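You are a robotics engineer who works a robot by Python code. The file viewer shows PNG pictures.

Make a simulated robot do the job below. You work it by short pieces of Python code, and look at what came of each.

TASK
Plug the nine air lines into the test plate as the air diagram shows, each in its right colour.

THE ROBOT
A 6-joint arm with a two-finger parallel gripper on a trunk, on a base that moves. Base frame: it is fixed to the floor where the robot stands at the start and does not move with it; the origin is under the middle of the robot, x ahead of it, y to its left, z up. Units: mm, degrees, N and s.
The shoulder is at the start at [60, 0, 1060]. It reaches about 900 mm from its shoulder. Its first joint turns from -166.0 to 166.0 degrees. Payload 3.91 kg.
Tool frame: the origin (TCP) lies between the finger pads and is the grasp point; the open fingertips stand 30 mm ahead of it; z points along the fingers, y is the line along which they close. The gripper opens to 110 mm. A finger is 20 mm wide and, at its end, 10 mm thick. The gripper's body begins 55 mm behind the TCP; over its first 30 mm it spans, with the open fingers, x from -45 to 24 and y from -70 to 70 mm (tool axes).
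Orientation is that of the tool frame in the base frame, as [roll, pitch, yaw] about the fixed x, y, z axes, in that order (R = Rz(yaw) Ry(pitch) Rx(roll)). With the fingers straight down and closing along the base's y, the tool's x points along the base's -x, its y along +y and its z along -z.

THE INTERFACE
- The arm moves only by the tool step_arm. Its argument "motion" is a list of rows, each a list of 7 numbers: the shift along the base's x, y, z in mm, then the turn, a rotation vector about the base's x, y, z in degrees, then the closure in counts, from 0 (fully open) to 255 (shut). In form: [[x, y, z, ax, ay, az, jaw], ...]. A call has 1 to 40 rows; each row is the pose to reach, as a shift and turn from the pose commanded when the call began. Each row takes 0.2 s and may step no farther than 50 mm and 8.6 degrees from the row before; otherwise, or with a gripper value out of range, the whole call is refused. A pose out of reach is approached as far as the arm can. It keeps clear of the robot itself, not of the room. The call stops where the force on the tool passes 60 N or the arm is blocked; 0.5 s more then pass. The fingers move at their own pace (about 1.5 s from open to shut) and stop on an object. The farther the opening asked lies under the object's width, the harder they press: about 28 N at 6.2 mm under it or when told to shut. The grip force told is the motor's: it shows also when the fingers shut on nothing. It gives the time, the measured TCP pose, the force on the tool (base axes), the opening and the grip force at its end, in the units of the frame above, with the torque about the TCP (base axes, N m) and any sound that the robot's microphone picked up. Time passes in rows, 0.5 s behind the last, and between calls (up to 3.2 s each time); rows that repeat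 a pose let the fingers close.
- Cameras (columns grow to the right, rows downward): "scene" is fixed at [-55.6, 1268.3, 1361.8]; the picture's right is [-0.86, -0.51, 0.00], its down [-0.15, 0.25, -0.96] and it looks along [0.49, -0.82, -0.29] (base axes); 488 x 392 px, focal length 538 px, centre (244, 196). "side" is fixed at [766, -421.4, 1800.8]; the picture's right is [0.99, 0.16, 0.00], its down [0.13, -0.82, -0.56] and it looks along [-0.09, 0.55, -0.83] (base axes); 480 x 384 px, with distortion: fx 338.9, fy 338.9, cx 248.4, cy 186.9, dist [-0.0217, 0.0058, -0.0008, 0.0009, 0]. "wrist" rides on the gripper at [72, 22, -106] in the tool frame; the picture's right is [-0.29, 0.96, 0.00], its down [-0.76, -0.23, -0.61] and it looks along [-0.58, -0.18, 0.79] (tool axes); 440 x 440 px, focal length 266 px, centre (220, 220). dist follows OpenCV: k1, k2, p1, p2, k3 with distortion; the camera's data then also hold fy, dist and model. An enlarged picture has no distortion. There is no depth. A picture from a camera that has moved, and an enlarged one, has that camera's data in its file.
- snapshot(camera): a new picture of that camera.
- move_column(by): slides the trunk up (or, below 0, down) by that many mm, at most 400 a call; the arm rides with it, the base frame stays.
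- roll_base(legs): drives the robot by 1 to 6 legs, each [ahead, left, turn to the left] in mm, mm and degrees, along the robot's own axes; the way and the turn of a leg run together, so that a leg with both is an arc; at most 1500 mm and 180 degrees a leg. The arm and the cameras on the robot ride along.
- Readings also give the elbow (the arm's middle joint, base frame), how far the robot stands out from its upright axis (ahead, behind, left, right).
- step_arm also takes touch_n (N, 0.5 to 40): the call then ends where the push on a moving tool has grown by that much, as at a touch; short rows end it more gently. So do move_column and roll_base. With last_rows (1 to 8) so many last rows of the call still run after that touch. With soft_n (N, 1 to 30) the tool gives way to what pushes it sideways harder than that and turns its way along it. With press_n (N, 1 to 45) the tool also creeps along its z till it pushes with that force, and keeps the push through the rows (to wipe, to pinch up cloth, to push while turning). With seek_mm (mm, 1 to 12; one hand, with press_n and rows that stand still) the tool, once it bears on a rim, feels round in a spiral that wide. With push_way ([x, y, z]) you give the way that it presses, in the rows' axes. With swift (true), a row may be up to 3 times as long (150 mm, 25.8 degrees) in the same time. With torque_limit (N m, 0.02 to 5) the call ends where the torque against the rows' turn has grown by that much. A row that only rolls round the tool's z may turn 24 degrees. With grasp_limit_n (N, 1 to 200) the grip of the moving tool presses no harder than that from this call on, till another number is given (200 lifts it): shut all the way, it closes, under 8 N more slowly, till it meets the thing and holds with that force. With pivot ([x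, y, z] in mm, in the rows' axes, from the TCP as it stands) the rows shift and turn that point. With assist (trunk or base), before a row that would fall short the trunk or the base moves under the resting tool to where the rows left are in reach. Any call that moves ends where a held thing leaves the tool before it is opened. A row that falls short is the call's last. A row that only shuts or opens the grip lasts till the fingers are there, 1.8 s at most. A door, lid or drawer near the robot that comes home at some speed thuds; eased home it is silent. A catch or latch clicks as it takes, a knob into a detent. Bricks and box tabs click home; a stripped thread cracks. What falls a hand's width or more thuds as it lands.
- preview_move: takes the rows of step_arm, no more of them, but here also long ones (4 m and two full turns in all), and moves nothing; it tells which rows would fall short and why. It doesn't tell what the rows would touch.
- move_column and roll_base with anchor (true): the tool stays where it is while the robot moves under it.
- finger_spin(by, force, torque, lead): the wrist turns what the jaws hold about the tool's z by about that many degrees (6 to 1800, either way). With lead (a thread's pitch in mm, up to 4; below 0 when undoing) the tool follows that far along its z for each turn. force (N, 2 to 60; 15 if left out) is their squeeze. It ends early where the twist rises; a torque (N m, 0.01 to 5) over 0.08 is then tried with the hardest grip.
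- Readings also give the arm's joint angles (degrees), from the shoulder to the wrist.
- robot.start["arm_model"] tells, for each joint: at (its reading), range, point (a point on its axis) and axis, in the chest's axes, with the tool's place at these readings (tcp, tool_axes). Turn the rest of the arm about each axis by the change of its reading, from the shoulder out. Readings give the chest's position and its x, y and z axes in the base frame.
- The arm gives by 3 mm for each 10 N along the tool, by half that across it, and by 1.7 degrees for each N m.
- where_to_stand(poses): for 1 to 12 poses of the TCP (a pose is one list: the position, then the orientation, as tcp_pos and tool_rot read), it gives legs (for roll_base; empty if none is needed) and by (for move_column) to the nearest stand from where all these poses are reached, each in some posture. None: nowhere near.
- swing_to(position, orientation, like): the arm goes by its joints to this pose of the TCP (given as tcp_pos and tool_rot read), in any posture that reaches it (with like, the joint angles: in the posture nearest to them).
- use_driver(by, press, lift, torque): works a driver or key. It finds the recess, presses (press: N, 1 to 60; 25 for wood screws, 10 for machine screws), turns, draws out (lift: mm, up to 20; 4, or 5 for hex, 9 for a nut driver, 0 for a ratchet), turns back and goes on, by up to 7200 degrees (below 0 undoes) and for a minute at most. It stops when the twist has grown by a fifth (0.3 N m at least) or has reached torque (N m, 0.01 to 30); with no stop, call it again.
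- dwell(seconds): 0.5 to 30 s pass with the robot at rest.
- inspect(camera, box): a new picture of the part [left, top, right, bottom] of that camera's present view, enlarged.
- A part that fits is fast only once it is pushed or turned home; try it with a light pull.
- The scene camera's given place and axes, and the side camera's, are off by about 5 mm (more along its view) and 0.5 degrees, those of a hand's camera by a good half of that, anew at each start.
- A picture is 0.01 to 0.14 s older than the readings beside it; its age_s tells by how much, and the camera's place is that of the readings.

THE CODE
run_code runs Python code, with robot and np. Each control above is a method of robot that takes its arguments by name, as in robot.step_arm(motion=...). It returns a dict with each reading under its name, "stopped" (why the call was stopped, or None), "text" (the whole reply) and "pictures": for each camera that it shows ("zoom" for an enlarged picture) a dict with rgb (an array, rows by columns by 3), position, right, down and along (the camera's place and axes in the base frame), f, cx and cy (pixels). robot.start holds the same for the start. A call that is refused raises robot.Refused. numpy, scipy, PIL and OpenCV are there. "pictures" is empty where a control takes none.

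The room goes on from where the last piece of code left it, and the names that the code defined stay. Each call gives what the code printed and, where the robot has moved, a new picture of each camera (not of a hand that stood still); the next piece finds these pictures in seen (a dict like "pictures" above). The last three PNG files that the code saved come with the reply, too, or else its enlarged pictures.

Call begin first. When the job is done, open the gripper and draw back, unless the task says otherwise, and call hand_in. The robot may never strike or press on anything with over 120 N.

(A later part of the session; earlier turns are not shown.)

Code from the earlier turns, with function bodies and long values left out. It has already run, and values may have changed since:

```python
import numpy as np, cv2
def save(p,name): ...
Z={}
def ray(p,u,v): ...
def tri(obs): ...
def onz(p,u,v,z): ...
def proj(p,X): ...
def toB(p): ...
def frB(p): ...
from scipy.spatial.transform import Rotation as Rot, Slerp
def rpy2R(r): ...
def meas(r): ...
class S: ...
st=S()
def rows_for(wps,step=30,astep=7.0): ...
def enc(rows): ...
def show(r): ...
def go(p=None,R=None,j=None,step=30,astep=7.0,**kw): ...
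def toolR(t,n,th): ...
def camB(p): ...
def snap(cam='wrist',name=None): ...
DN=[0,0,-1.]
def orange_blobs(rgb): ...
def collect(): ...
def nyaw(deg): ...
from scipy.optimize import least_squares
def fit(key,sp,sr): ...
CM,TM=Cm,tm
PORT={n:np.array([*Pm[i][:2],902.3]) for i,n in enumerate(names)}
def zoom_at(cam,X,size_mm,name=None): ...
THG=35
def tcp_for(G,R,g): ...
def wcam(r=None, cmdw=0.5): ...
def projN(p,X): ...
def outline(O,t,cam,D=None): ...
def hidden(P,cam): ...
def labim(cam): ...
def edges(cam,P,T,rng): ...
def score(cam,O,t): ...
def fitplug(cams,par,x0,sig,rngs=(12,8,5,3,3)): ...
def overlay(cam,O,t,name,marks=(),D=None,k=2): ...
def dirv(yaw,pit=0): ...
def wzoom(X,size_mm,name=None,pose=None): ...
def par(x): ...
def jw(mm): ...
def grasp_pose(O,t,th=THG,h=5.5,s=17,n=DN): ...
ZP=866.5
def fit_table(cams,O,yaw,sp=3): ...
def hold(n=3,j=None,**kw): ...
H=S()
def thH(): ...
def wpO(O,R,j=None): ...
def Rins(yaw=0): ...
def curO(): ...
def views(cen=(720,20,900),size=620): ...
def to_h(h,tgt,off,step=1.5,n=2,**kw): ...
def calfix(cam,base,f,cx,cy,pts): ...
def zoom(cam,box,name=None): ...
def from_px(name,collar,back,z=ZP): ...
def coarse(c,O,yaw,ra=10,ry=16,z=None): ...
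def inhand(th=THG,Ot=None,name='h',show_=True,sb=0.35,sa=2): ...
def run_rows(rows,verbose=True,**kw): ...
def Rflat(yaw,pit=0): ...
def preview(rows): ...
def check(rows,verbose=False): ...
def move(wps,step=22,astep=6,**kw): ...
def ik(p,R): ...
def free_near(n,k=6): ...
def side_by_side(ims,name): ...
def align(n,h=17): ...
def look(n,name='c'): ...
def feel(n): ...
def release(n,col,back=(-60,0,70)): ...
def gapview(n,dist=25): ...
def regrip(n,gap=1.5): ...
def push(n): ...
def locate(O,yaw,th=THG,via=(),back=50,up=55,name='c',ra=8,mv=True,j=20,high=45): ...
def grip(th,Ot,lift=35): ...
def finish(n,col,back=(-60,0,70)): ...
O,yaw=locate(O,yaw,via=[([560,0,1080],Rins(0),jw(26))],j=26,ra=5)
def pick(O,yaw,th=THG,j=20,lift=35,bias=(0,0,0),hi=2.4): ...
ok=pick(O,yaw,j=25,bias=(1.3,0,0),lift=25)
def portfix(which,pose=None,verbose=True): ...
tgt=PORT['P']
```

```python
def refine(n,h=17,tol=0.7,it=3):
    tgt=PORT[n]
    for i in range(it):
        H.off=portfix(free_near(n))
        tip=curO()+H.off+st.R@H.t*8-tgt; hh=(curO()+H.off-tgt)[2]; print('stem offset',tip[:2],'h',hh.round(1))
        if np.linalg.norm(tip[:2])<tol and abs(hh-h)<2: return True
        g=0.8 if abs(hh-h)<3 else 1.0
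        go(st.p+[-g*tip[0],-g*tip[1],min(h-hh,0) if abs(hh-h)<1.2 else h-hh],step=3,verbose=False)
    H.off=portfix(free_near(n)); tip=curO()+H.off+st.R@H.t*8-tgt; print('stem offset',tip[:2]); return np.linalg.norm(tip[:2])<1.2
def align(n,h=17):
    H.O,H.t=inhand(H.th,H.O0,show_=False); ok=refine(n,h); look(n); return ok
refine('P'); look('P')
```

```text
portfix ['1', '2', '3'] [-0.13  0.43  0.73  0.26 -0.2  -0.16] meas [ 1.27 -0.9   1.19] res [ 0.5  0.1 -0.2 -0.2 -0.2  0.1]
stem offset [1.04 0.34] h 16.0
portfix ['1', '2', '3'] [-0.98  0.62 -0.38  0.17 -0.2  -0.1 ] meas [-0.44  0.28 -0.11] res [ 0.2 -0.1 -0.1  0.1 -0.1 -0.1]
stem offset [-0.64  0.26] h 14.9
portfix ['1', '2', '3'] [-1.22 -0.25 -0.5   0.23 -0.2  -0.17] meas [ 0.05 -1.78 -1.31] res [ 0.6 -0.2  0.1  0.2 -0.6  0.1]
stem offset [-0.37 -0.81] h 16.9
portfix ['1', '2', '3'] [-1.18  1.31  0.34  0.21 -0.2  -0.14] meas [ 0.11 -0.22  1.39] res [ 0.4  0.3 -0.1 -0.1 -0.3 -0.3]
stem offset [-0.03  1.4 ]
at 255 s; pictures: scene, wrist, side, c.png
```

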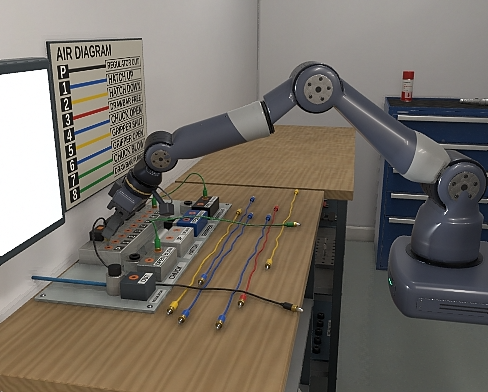

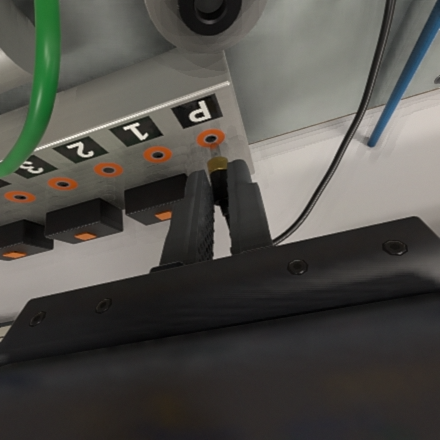

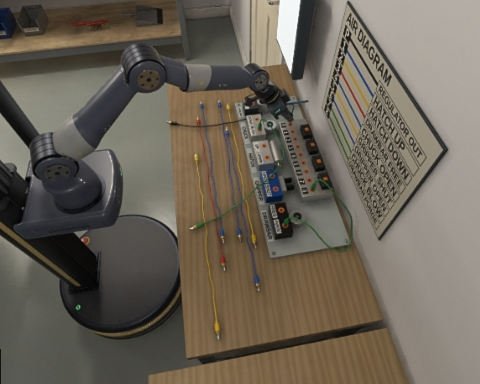

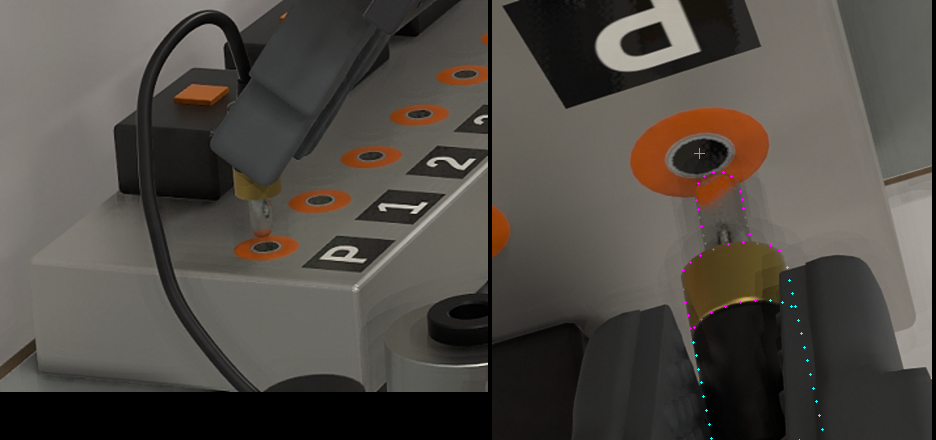

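```python
def aim(n,off,h=17,da=-0.4):
    tgt=PORT[n]; H.off=np.array(off); tip=curO()+H.off+st.R@H.t*8-tgt; hh=(curO()+H.off-tgt)[2]
    nn=st.R@np.array([-H.t[2],0,H.t[0]])
    go(st.p+[-tip[0]+da*nn[0],-tip[1]+da*nn[1],h-hh],step=3,verbose=False)
def align(n,h=17):
    H.O,H.t=inhand(H.th,H.O0,show_=False)
    offs=[portfix(free_near(n))]; aim(n,offs[0],21)
    offs.append(portfix(free_near(n))); aim(n,np.mean(offs,0),h+1)
    offs.append(portfix(free_near(n))); aim(n,np.mean(offs,0),h); look(n)
aim('P',[-0.9,0.45,0.4],16.5)
finish('P','black')
views((620,230,880),600)
```

```text
STOP: stopped in row 11: the force on the tool changed by as much as was asked; the commanded pose now lies on the row's line, as far along as the tool got
felt at h 10.1 F [-0.43  0.58  1.  ]
   >> ['mean force: [-1.64, -0.62, 6.64]']
  cmd h 3.0 meas h 6.1 F [-2.09  0.1   6.4 ] open 11.3
   >> ['mean force: [-1.9, -1.07, 11.48]', 'heard: snap']
  cmd h -7.0 meas h 0.2 F [-2.46  0.24 11.2 ] open 11.3
   >> ['mean force: [-4.61, -2.35, 16.04]']
  cmd h -10.0 meas h 0.1 F [-5.69 -1.38 16.1 ] open 11.3
   >> ['mean force: [-4.99, -2.85, 18.54]']
  cmd h -12.5 meas h 0.1 F [-6.34 -0.51 19.6 ] open 11.3
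   >> ['mean force: [1.03, -1.23, -4.0]']
  cmd h 2.5 meas h 0.6 F [ 0.25 -2.   -5.8 ] open 11.3
   >> ['mean force: [-0.14, -2.34, -2.07]']
  cmd h -0.5 meas h 0.6 F [-1.03 -2.61 -2.6 ] open 11.3
SEATED P
   >> ['mean force: [0.25, -0.51, -0.15]']
t 276.7 p [ 798.14  187.42 1036.9 ] err [2.16 0.27 0.92] rot [-0.  -0.  -0.1] F [ 0.08 -0.98 -0.6 ] open 19.6 g 0.1 q [-16.5, 45.2, 0.0, 62.5, -14.4, 40.0, 24.9] {}
at 277 s; pictures: scene, wrist, side, d.png, a.png, b.png
```

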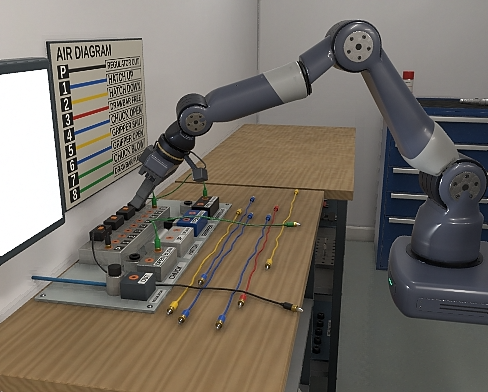

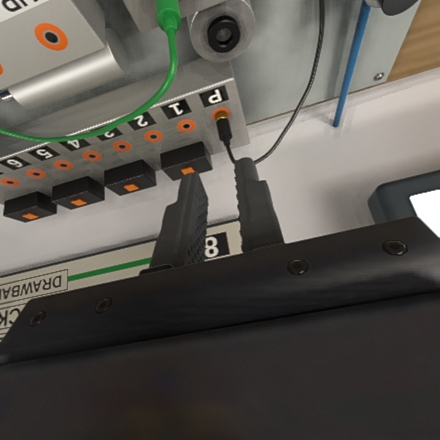

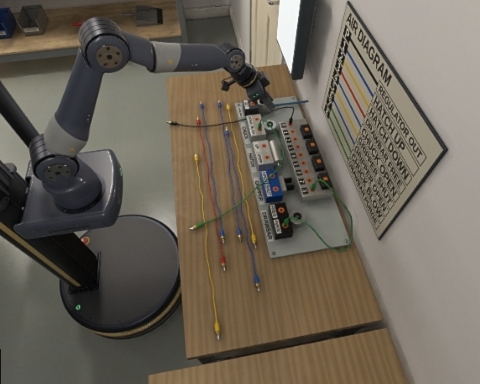

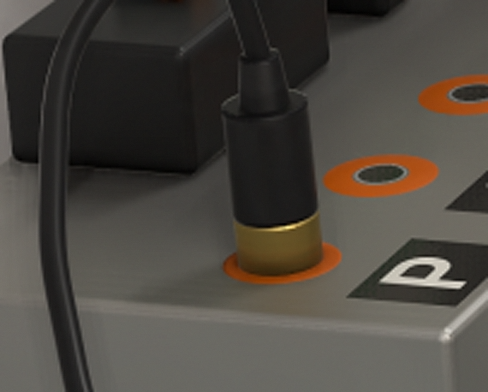

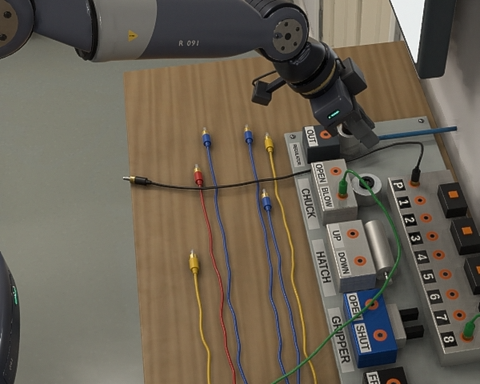

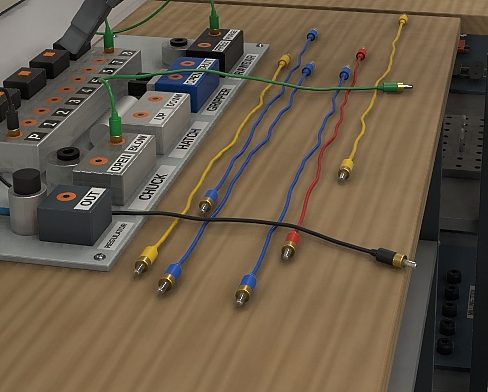

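```python
go([680,200,1090],verbose=False)
a=zoom_at('side',[470,300,866],150,'a'); b=zoom_at('scene',[470,300,866],100,'b')
print(from_px('b',(302,208),(235,192)))
```

```text
(array([456.61, 311.33, 866.5 ]), np.float64(164.4416473694779))
at 278 s; pictures: scene, wrist, side, a.png, b.png
```

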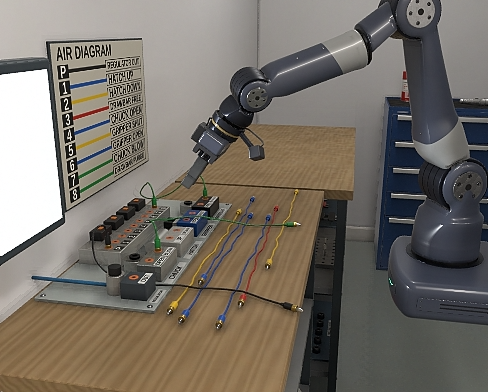

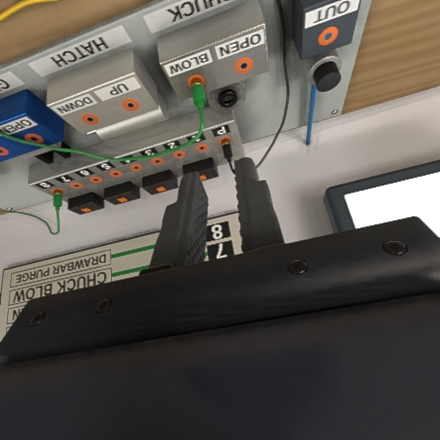

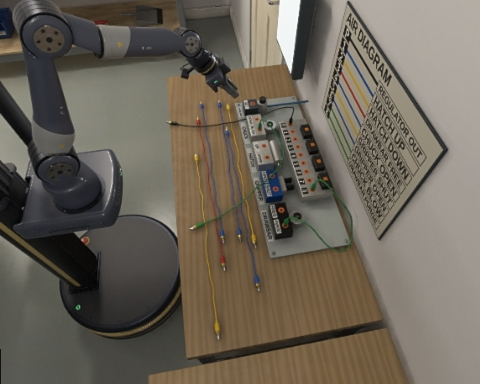

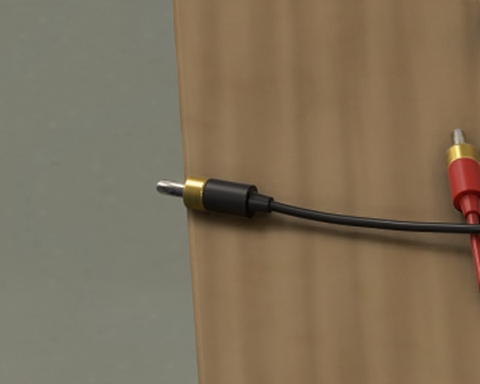

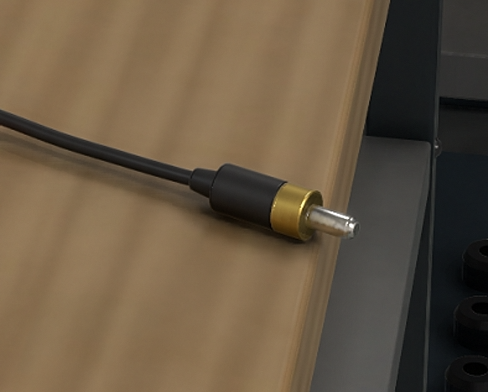

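```python
O,yaw=from_px('a',(187,193),(256,202)); print(O,yaw, tri([(Z['a'],157,187),(Z['b'],356,229)]))
O,yaw=locate(O,yaw,ra=5,via=[([600,250,1090],toolR(DN,nyaw(0),0),jw(20))],back=40)
```

```text
[451.26 308.53 866.5 ] 160.15877596589814 (array([441.  , 315.79, 864.68]), [1.47, 1.47])
t 282.0 p [522.67 283.07 940.8 ] err [ 0.08  0.28 -0.6 ] rot [-0.2  -0.03 -0.31] F [1.31 0.7  0.2 ] open 19.6 g 0.1 q [-20.4, 59.1, 0.0, 64.9, 32.6, 101.2, 33.4] {}
plug [453.24 310.38 866.1 ] 158.6 {'n': 52, 'inl': 0.92}
at 282 s; pictures: scene, wrist, side, c.png
```

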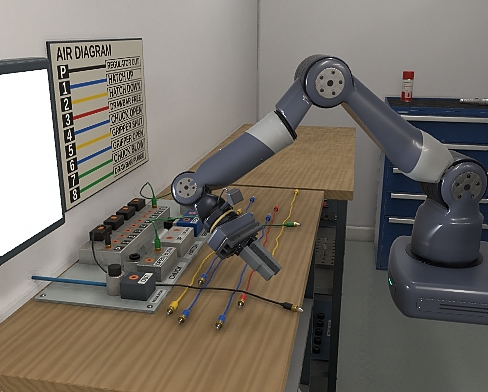

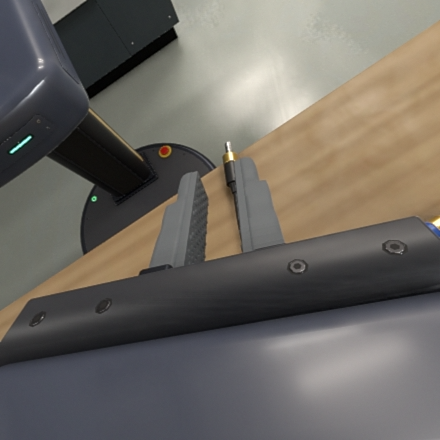

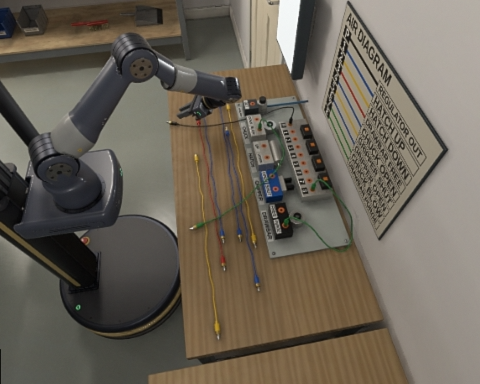

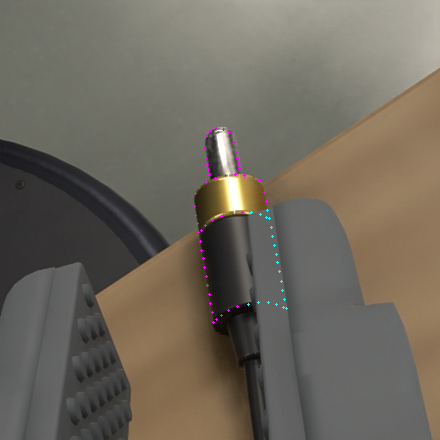

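```python
if pick(O,yaw):
    wps=[wpO([490,320,1000],st.R),wpO([620,400,1130],Rflat(125,-15)),wpO([760,540,1090],Rflat(80,-5)),wpO([800,590,950],Rflat(72))]
    check(rows_for(wps,18,5),True); move(wps,step=18,astep=5)
    views((760,350,880),600)
```

```text
refit [453.02 310.18 865.94] 158.7 {'n': 53, 'inl': 0.92}
STOP: stopped in row 14: the force on the tool changed by as much as was asked; the commanded pose now lies on the row's line, as far along as the tool got
touch at -0.4 -0.4
   >> ['mean force: [-0.21, 0.01, -0.05]']
open 11.6 F [0.11 0.6  0.3 ]
inhand [35.81  0.01 19.96 33.44 -1.87] {'n': 39, 'inl': 0.9}
check True min [-32.  51.  17.  35.  46.  32. 529.] max [-22.  80.  73.  49. 108. 120. 684.] dq 4.2
STOP: stopped in row 12: the held thing left the tool; the commanded pose is now the measured one
t 294.4 p [ 561.28  331.88 1067.4 ] err [0. 0. 0.] rot [0. 0. 0.] F [ 0.24 -0.51  0.2 ] open 0.0 g 22.1 q [-21.9, 50.7, 0.0, 54.0, 40.3, 105.8, 56.1] {'heard': 'thud'}
   >> ['heard: thud']
at 294 s; pictures: scene, wrist, side, h.png, a.png, b.png
```

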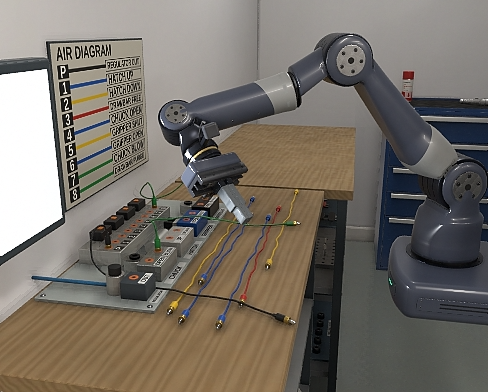

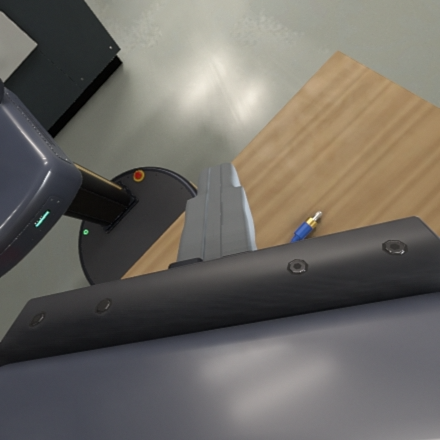

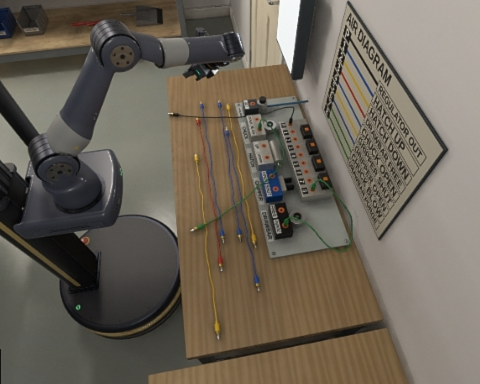

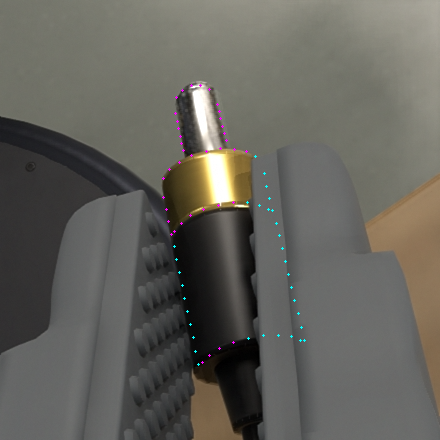

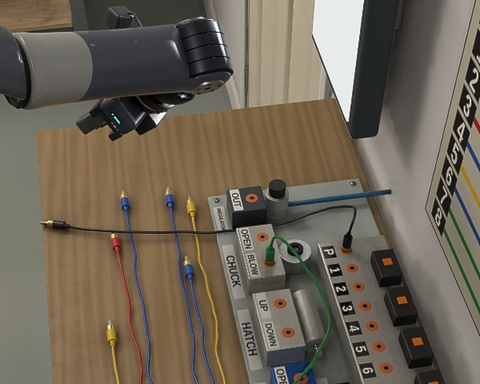

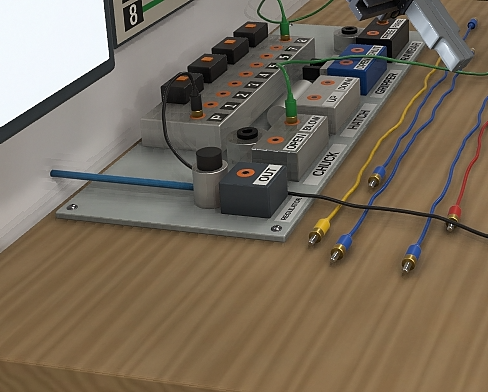

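```python
hold(3,jw(20))
a=zoom_at('side',[810,270,890],170); b=zoom_at('scene',[810,270,890],150); side_by_side([a['rgb'],b['rgb']],'c')
a=zoom_at('side',[480,340,866],150,'a'); b=zoom_at('scene',[480,340,866],100,'b')
```

```text
t 295.3 p [ 561.56  331.78 1067.5 ] err [ 0.28 -0.1   0.1 ] rot [-0.05  0.04 -0.12] F [-0.03 -0.09 -0.4 ] open 19.9 g 0.0 q [-21.9, 50.7, 0.0, 53.9, 40.3, 105.9, 56.2] {}
   >> ['mean force: [0.15, -0.02, -0.21]']
at 295 s; pictures: scene, wrist, side, c.png, a.png, b.png
```

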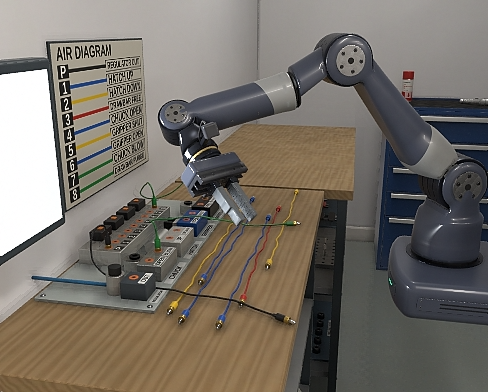

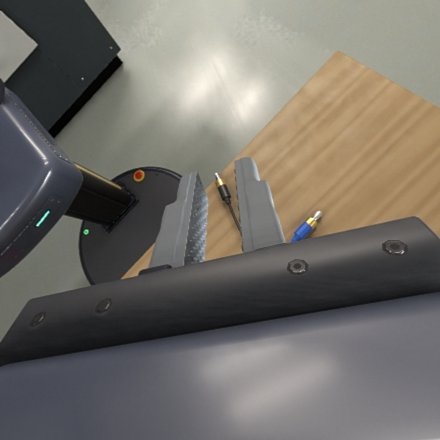

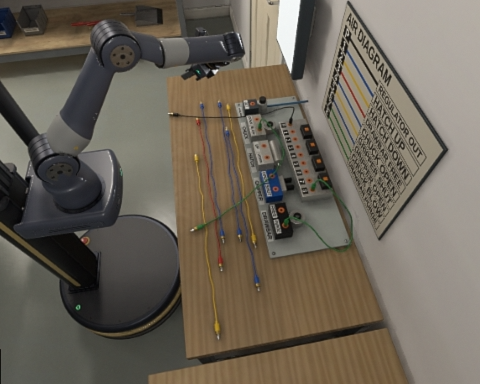

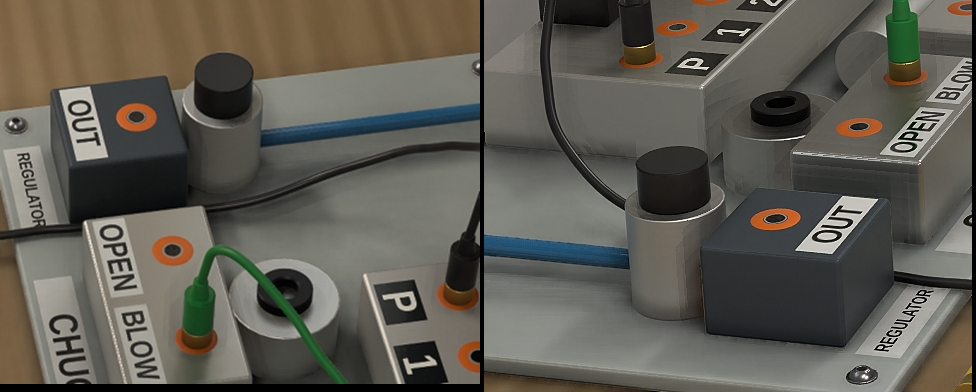

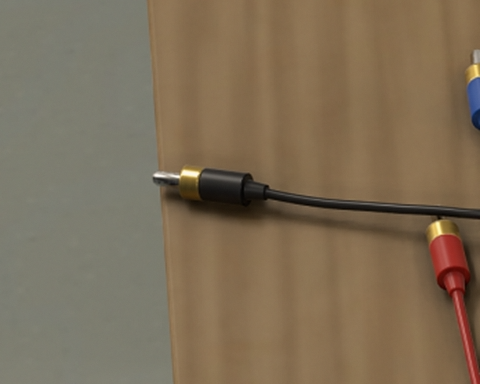

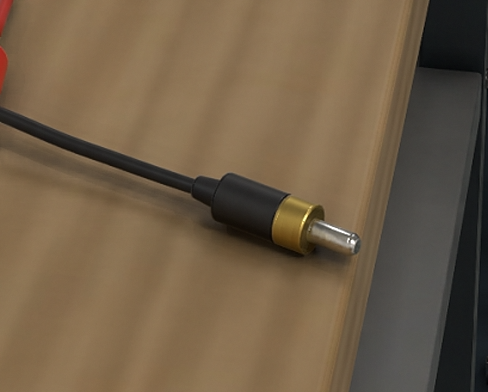

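```python
O,yaw=from_px('a',(183,182),(250,190)); print(O,yaw)
O,yaw=locate(O+[2,2,0],yaw,ra=5,back=45,high=20)
def pick(O,yaw,th=THG,j=20,lift=30,bias=(0,0,0),hi=2.4):
    p,R,Ot,tt=grasp_pose([O[0],O[1],ZP],dirv(yaw),th)
    r=move([(p+[0,0,40],R,jw(j)),(p+[0,0,16],R,jw(j))],step=15,verbose=False,touch_n=6)
    if r['stopped']: show(r); return False
    c=wzoom(np.array(O)-dirv(yaw)*8,62,None,(st.p.copy(),st.R.copy())); O2,y2,inf=fit_table([c],O,yaw,2); print('refit',O2,round(y2,1),inf)
    if np.linalg.norm(O2-O)>3.5 or inf['inl']<0.6: overlay(c,O2,dirv(y2),'c'); print('doubtful'); return False
    yaw=(yaw+y2)/2; O2=(O2+np.array(O))/2
    p,R,Ot,tt=grasp_pose([O2[0],O2[1],ZP],dirv(yaw),th,s=16); p=p+bias; H.Ot=Ot
    r=go(p+[0,0,12],R,verbose=False)
    r=go(p+[0,0,4],R,step=4,touch_n=3,verbose=False)
    if r['stopped']: show(r); print('early touch',st.p-p); return False
    r=go(p+[0,0,-4],R,step=0.5,touch_n=1.5,verbose=False); dz=(meas(r)[0]-p)[2]; print('touch at',(st.p-p)[2].round(1),dz.round(1))
    if not r['stopped']: go(p,verbose=False)
    if dz>hi: print('high touch'); wzoom(np.array(O)-dirv(yaw)*15,90,'c'); return False
    r=go(st.p+[0,0,-1.0],verbose=False)
    return grip(th,Ot+0.4*np.array([np.cos(np.radians(th)),0,-np.sin(np.radians(th))]),lift)
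if pick(O,yaw):
    ims=[overlay(H.cam,None,None,None,k=1)]
    for w in [wpO([480,335,930],st.R),wpO([500,345,965],st.R),wpO([530,360,1000],st.R)]:
        r=move([w],step=8); hold(3,verbose=False); H.O,H.t=inhand(H.th,H.O0,show_=False); ims.append(np.asarray(H.cam['rgb']))
    side_by_side(ims,'c'); views((700,300,900),560)
```

```text
[459.69 355.42 866.5 ] 160.79821679443307
t 296.7 p [538.79 331.88 939.8 ] err [ 0.76  1.05 -1.6 ] rot [-0.08  0.13  0.27] F [ 0.01  0.63 -0.1 ] open 19.9 g 0.0 q [-24.4, 64.1, 0.0, 54.6, 35.5, 104.5, 38.4] {}
plug [460.08 356.78 865.7 ] 157.8 {'n': 62, 'inl': 0.79}
refit [460.9  357.18 865.8 ] 158.1 {'n': 50, 'inl': 0.8}
STOP: stopped in row 12: the force on the tool changed by as much as was asked; the commanded pose now lies on the row's line, as far along as the tool got
touch at -1.2 -1.2
   >> ['mean force: [1.1, -0.03, 2.85]']
open 11.7 F [ 0.5  -1.88  3.4 ]
inhand [34.09 -0.1  19.59 31.35 -2.38] {'n': 37, 'inl': 0.97}
t 308.8 p [510.46 321.97 950.2 ] err [-1.18 -0.32  0.61] rot [-0.   -0.    0.06] F [ 0.12 -0.57 -0.1 ] open 11.7 g 28.2 q [-24.0, 58.4, 0.0, 64.5, 36.6, 99.7, 37.7] {}
   >> ['mean force: [-0.07, -0.06, 0.01]']
inhand [34.07 -0.29 19.71 31.69 -0.58] {'n': 35, 'inl': 0.83}
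t 311.6 p [530.05 331.48 984.1 ] err [-1.58 -0.81 -0.49] rot [-0.07  0.14  0.12] F [ 0.29  0.53 -0.4 ] open 11.7 g 28.2 q [-24.1, 58.1, 0.0, 58.3, 37.6, 104.9, 41.9] {}
   >> ['mean force: [-0.13, 0.05, -0.36]']
inhand [34.05 -0.19 19.62 32.12 -0.9 ] {'n': 36, 'inl': 0.89}
t 314.1 p [ 561.09  345.73 1019.2 ] err [-0.54 -1.56 -0.39] rot [-0.11  0.04  0.22] F [ 0.28 -0.42  0.5 ] open 11.7 g 28.4 q [-24.2, 60.8, 0.0, 46.2, 39.5, 112.3, 48.0] {}
   >> ['mean force: [-0.08, -0.03, -0.32]']
inhand [34.04 -0.19 19.63 32.11 -0.89] {'n': 36, 'inl': 0.86}
at 315 s; pictures: scene, wrist, side, c.png, a.png, b.png
```

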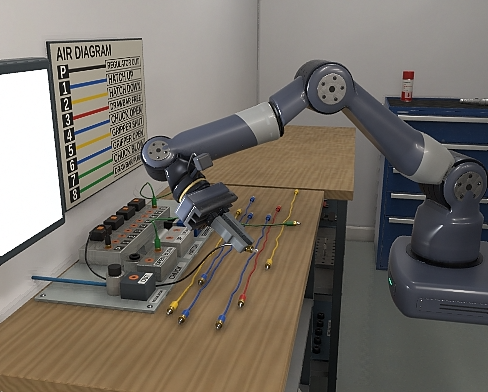

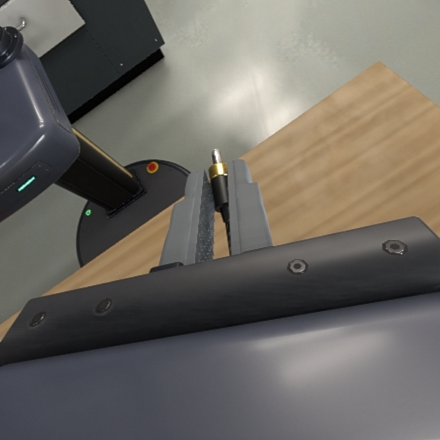

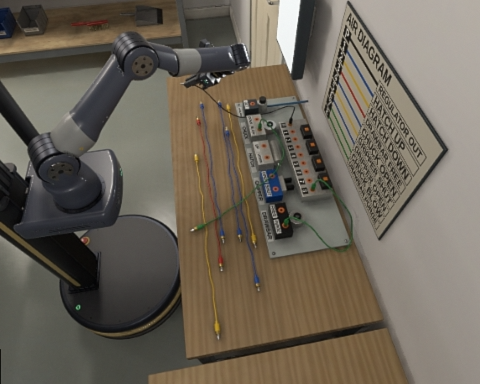

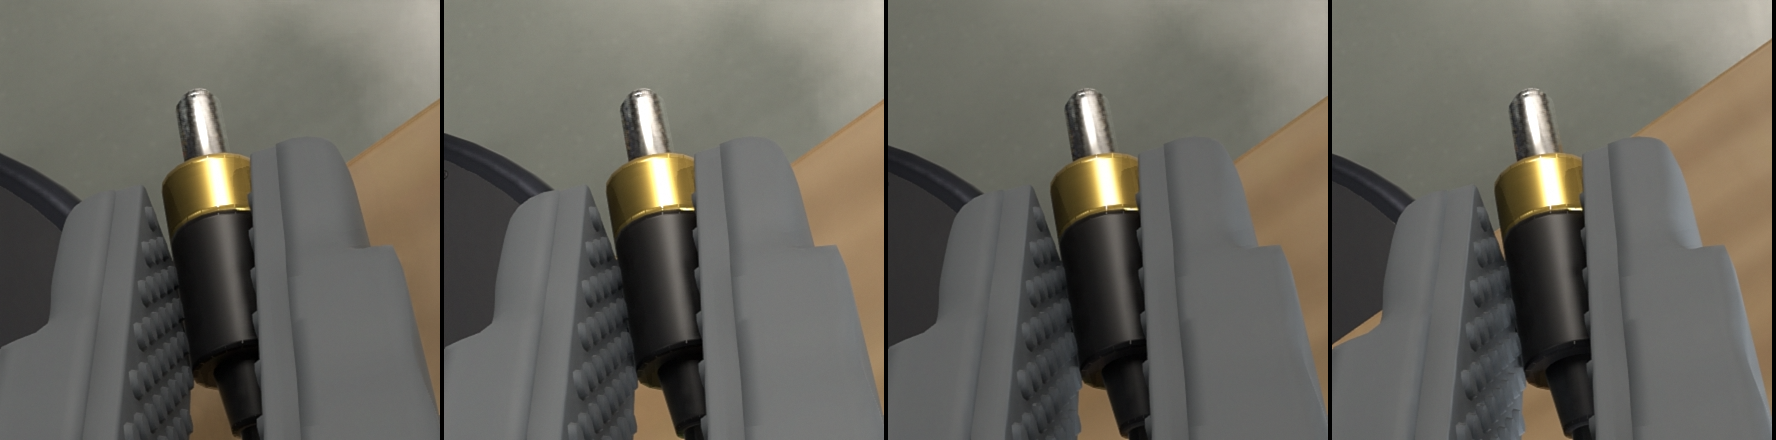

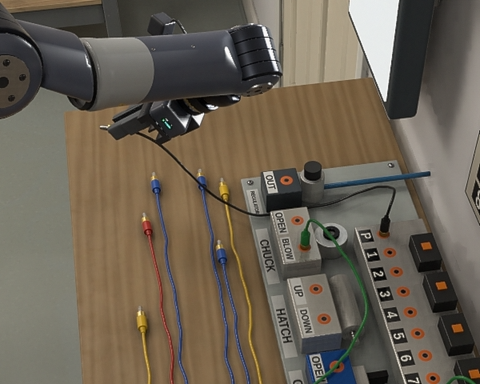

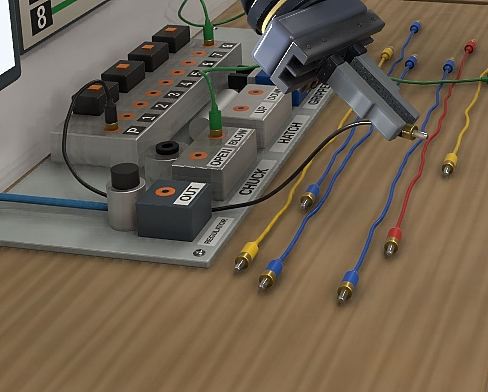

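```python
ims=[]
for w in [wpO([580,350,1030],Rflat(140,-20)),wpO([640,340,1080],Rflat(130,-25)),wpO([700,340,1130],Rflat(110,-20))]:
    r=move([w],step=6,astep=3,touch_n=2); hold(3,verbose=False); ims.append(zoom_at('scene',(740,300,980),380)['rgb'])
    if r['stopped']: break
H.O,H.t=inhand(H.th,H.O0)
side_by_side(ims,'c')
```

```text
t 317.5 p [ 601.18  332.81 1057.7 ] err [ 0.56 -0.13 -1.07] rot [0.13 0.03 0.04] F [-0.18  0.7  -0.4 ] open 11.7 g 28.5 q [-22.2, 50.1, 0.0, 51.3, 33.3, 97.2, 60.7] {}
   >> ['mean force: [0.05, -0.14, -0.2]']
t 321.7 p [ 655.7   320.51 1109.5 ] err [ 0.03 -1.11 -1.5 ] rot [ 0.19 -0.06  0.19] F [ 0.   0.  -0.6] open 11.7 g 28.0 q [-19.6, 52.4, 0.0, 36.3, 31.5, 102.0, 73.0] {}
   >> ['mean force: [-0.28, -0.34, -0.08]']
t 325.8 p [ 709.06  314.23 1157.2 ] err [-0.26 -0.68 -1.57] rot [0.32 0.03 0.04] F [0.54 0.02 0.8 ] open 11.7 g 28.2 q [-15.5, 55.4, 0.0, 24.6, 38.7, 100.6, 92.4] {}
   >> ['mean force: [0.13, -0.01, 0.1]']
inhand [33.59  0.44 19.66 30.    1.63] {'n': 33, 'inl': 0.79}
at 327 s; pictures: scene, wrist, side, h.png, c.png
```

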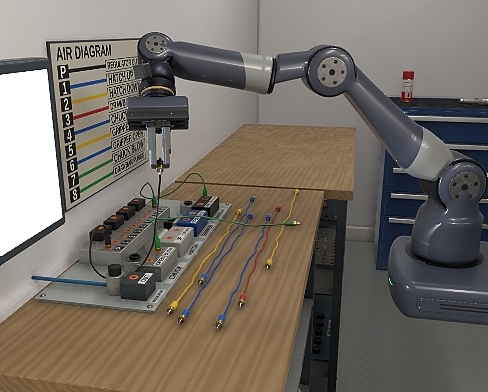

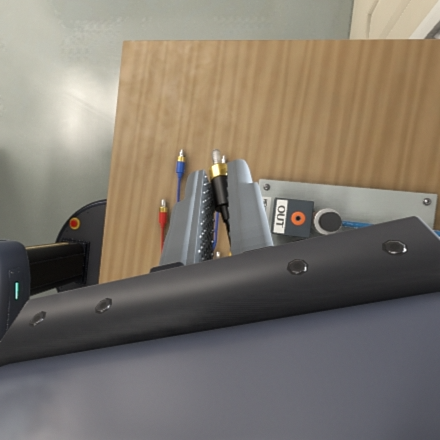

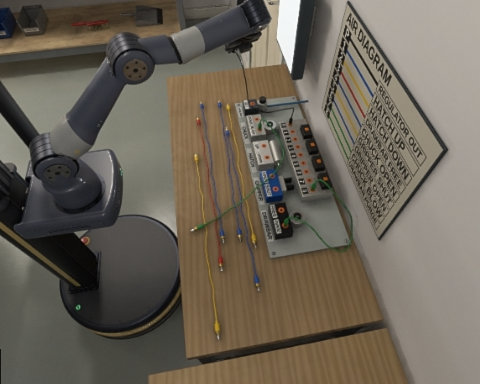

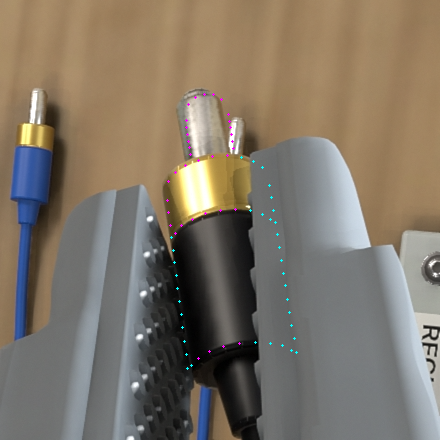

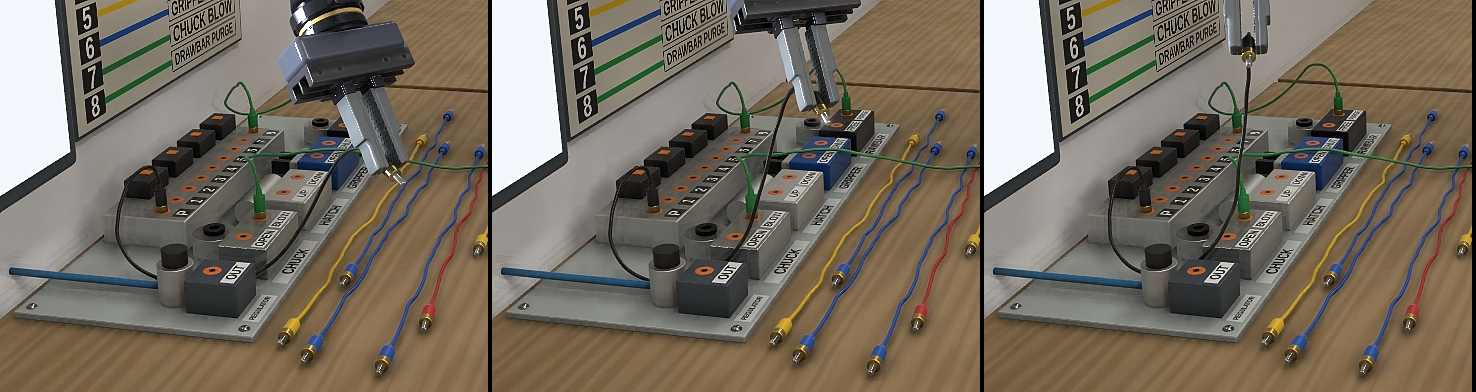

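```python
ims=[]
for w in [wpO([810,370,1160],Rflat(78,-3)),wpO([820,500,1100],Rflat(72,0)),wpO([815,580,950],Rflat(68))]:
    r=move([w],step=8,astep=3,touch_n=2.5); ims.append(zoom_at('scene',(780,380,960),400)['rgb'])
    if r['stopped']: break
H.O,H.t=inhand(H.th,H.O0)
side_by_side(ims,'c')
```

```text
t 330.9 p [ 803.16  336.71 1178.9 ] err [0.72 0.12 0.43] rot [ 0.03 -0.34  0.1 ] F [-0.28  0.42  0.4 ] open 11.7 g 27.7 q [-12.6, 56.8, 0.0, 27.1, 53.0, 73.1, 108.8] {}
t 337.2 p [ 807.7   465.16 1115.6 ] err [-1.01 -1.52 -1.05] rot [ 0.08 -0.08  0.21] F [ 0.18 -0.7  -0.1 ] open 11.7 g 28.0 q [-23.9, 64.9, 0.0, 23.8, 51.8, 55.6, 115.0] {}
t 344.6 p [802.02 547.38 966.7 ] err [ 0.61 -0.18  0.05] rot [0.03 0.09 0.27] F [ 0.   0.  -0.6] open 11.7 g 27.8 q [-31.1, 78.9, 0.0, 21.3, 54.9, 39.8, 111.7] {}
inhand [34.08  0.28 19.43 33.73  0.15] {'n': 35, 'inl': 0.94}
at 345 s; pictures: scene, wrist, side, h.png, c.png
```

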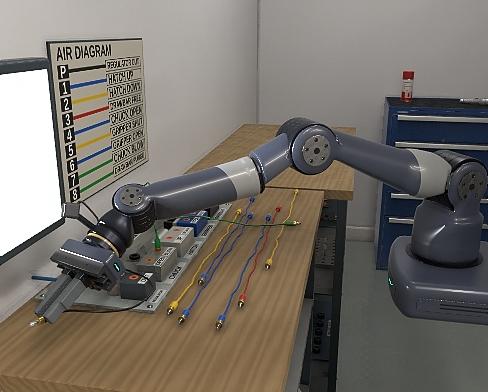

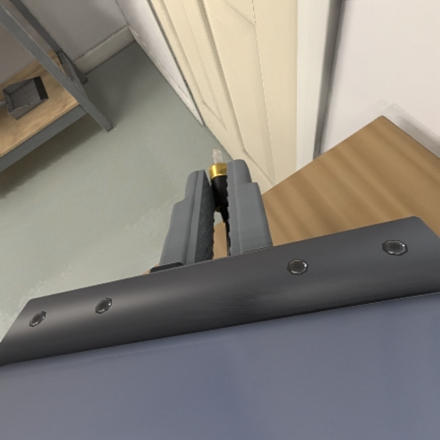

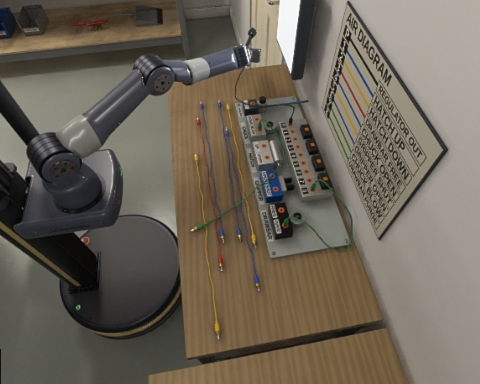

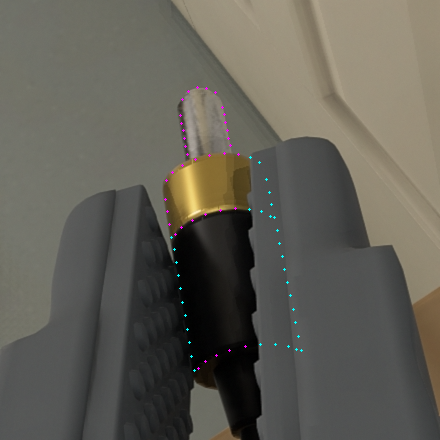

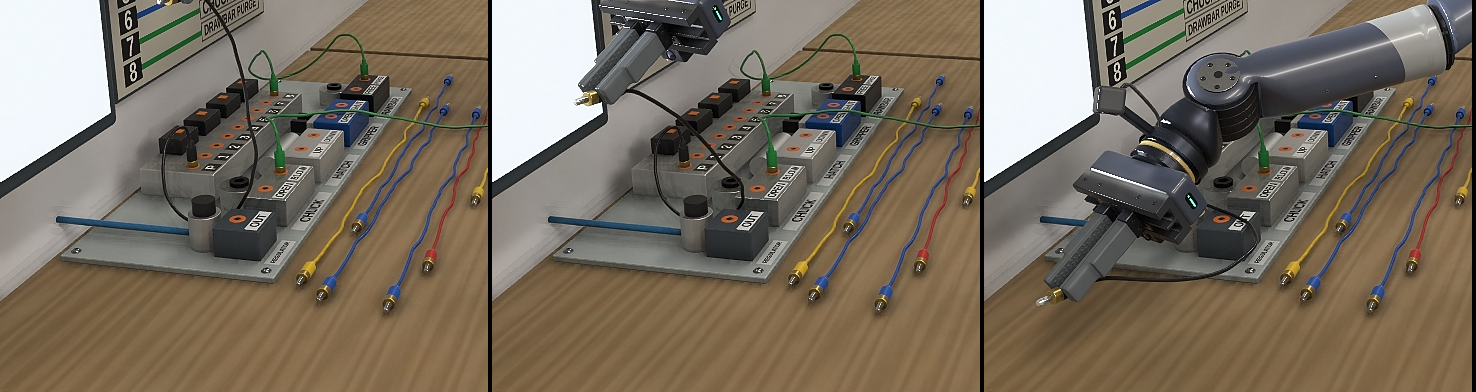

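```python
ims=[]
for w in [wpO([815,470,1080],Rflat(68,0)),wpO([800,380,1190],Rflat(68,5)),wpO([800,350,1250],Rflat(68,10)),wpO([810,370,1310],Rflat(68,15))]:
    r=move([w],step=8,astep=3,touch_n=2); ims.append(zoom_at('scene',(800,300,990),400)['rgb'])
    if r['stopped']: break
H.O,H.t=inhand(H.th,H.O0)
side_by_side(ims,'c')
```

```text
t 352.5 p [ 802.03  437.15 1099.1 ] err [ 0.21 -0.96  0.44] rot [-0.03 -0.41  0.02] F [ 0.24 -0.51 -0.8 ] open 11.7 g 27.8 q [-23.1, 59.7, 0.0, 34.7, 49.4, 50.9, 114.4] {}
t 358.6 p [ 786.6   344.17 1205.2 ] err [ 0.35 -2.56 -0.38] rot [ 0.04  0.03 -0.01] F [ 0.98 -0.24  0.4 ] open 11.7 g 28.5 q [-14.6, 47.0, 0.0, 42.2, 55.4, 58.9, 110.4] {}
t 361.7 p [ 785.26  314.3  1262.2 ] err [-0.54 -1.29 -0.19] rot [ 0.02 -0.01 -0.2 ] F [-0.98  0.24  0.2 ] open 11.7 g 28.9 q [-11.2, 44.0, 0.0, 40.4, 59.7, 62.7, 110.3] {}
t 364.6 p [ 796.38  334.34 1318.9 ] err [ 0.93 -0.38 -0.2 ] rot [-0.1  -0.34 -0.04] F [-0.21  0.6   0.4 ] open 11.7 g 28.3 q [-12.2, 47.3, 0.0, 28.0, 60.4, 64.2, 117.0] {}
inhand [34.17 -0.04 19.6  33.49 -0.84] {'n': 35, 'inl': 0.77}
at 365 s; pictures: scene, wrist, side, h.png, c.png
```

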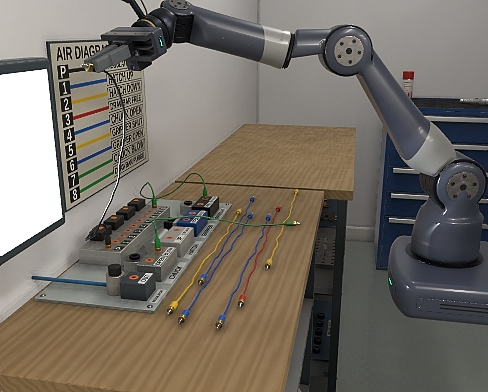

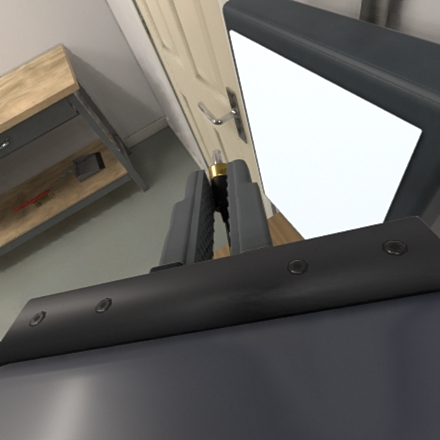

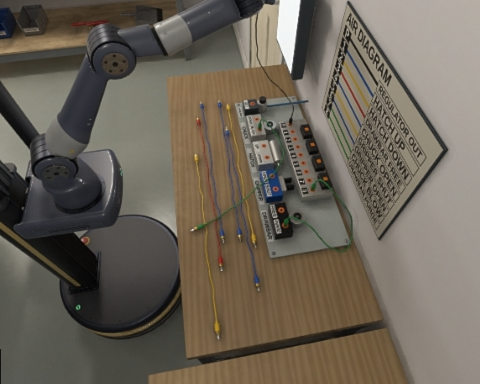

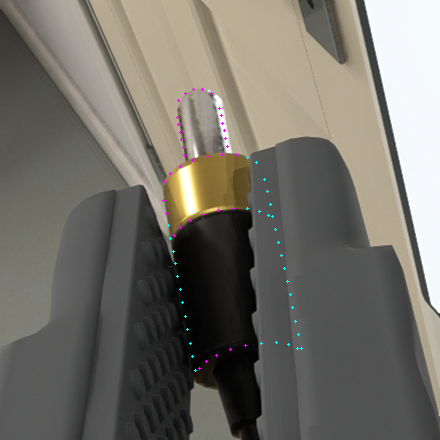

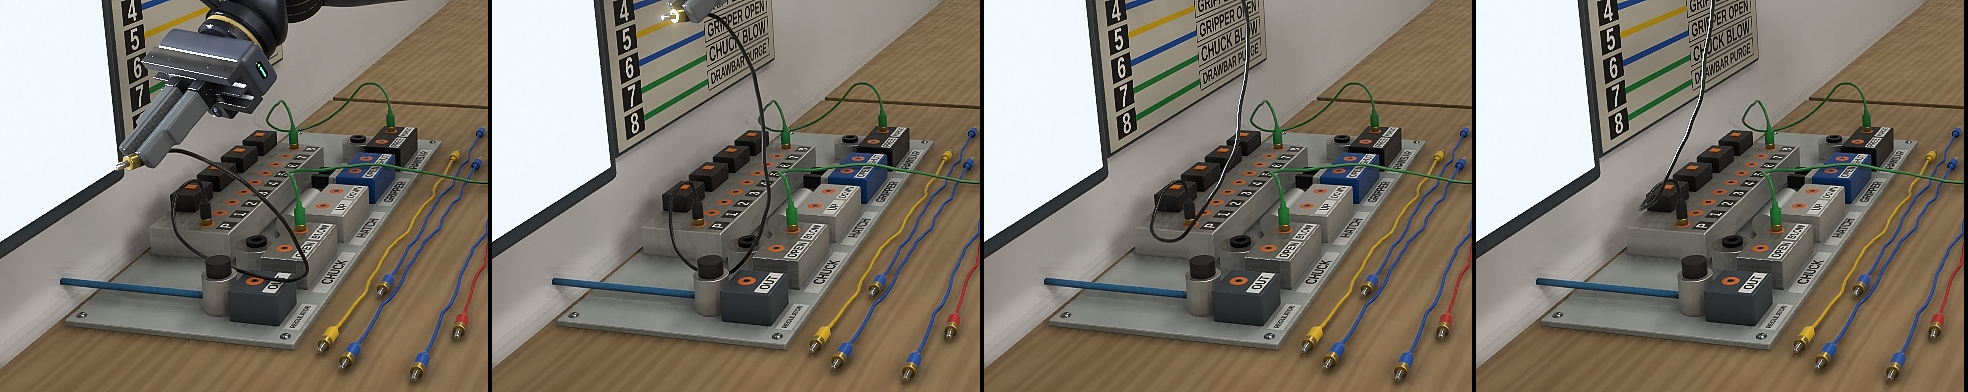

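```python
ims=[]; tgt=PORT['OUT']
for w in [[wpO([815,500,1210],Rflat(66,8)),wpO([815,580,1080],Rflat(63,2)),wpO([805,595,950],Rflat(60,0))],[wpO([760,530,945],Rflat(88,-5)),wpO([730,440,955],Rins(-12))],[wpO([770,370,960],Rins(0)),wpO(tgt+[0,0,45],Rins()),wpO(tgt+[0,0,25],Rins())]]:
    r=move(w,step=10,astep=4); ims.append(zoom_at('scene',(800,350,940),380)['rgb'])
    if r['stopped']: break
side_by_side(ims,'a')
align('OUT')
```

```text
t 374.7 p [788.48 562.46 968.2 ] err [ 0.78 -2.5  -0.49] rot [-0.03 -0.24 -0.03] F [-0.22  0.29  0.5 ] open 11.7 g 27.9 q [-35.1, 75.2, 0.0, 26.6, 42.7, 31.3, 127.2] {}
t 382.9 p [710.7  444.67 989.1 ] err [-1.02  0.75 -0.57] rot [-0.37  0.28  0.32] F [-0.1  -0.28  0.2 ] open 11.7 g 27.8 q [-44.3, 60.4, 0.0, 42.4, -31.5, 61.1, 67.4] {}
t 386.9 p [755.92 316.53 961.9 ] err [ 1.16 -1.94 -0.07] rot [-0.25  0.09  0.23] F [-0.14 -0.69  0.1 ] open 11.7 g 28.2 q [-30.5, 52.9, 0.0, 62.2, -26.9, 38.4, 47.5] {}
inhand [34.24  0.22 19.5  34.22 -0.22] {'n': 36, 'inl': 0.92}
portfix ['OUT', 'COPEN', '1', '2', '3'] [-1.33 -0.9  -0.06 -0.28  0.07  0.2 ] meas [ 1.16 -1.94 -0.07] res [ 0.2 -0.  -0.1 -0.2  0.3  0.1 -0.3  0.  -0.1  0.2]
portfix ['COPEN', '1', '2', '3'] [-1.88  0.   -0.14 -0.28 -0.03  0.19] meas [-1.44 -1.35  0.01] res [ 0.1 -0.2  0.6  0.1 -0.2  0.  -0.4  0.2]
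portfix ['OUT', 'COPEN', '1', '2', '3'] [-2.01 -0.51 -1.38 -0.28  0.01  0.2 ] meas [-1.26 -0.53 -1.63] res [ 0.  -0.4  0.1  0.6  0.4  0.1 -0.3 -0.2 -0.3 -0.1]
at 389 s; pictures: scene, wrist, side, a.png, c.png
```

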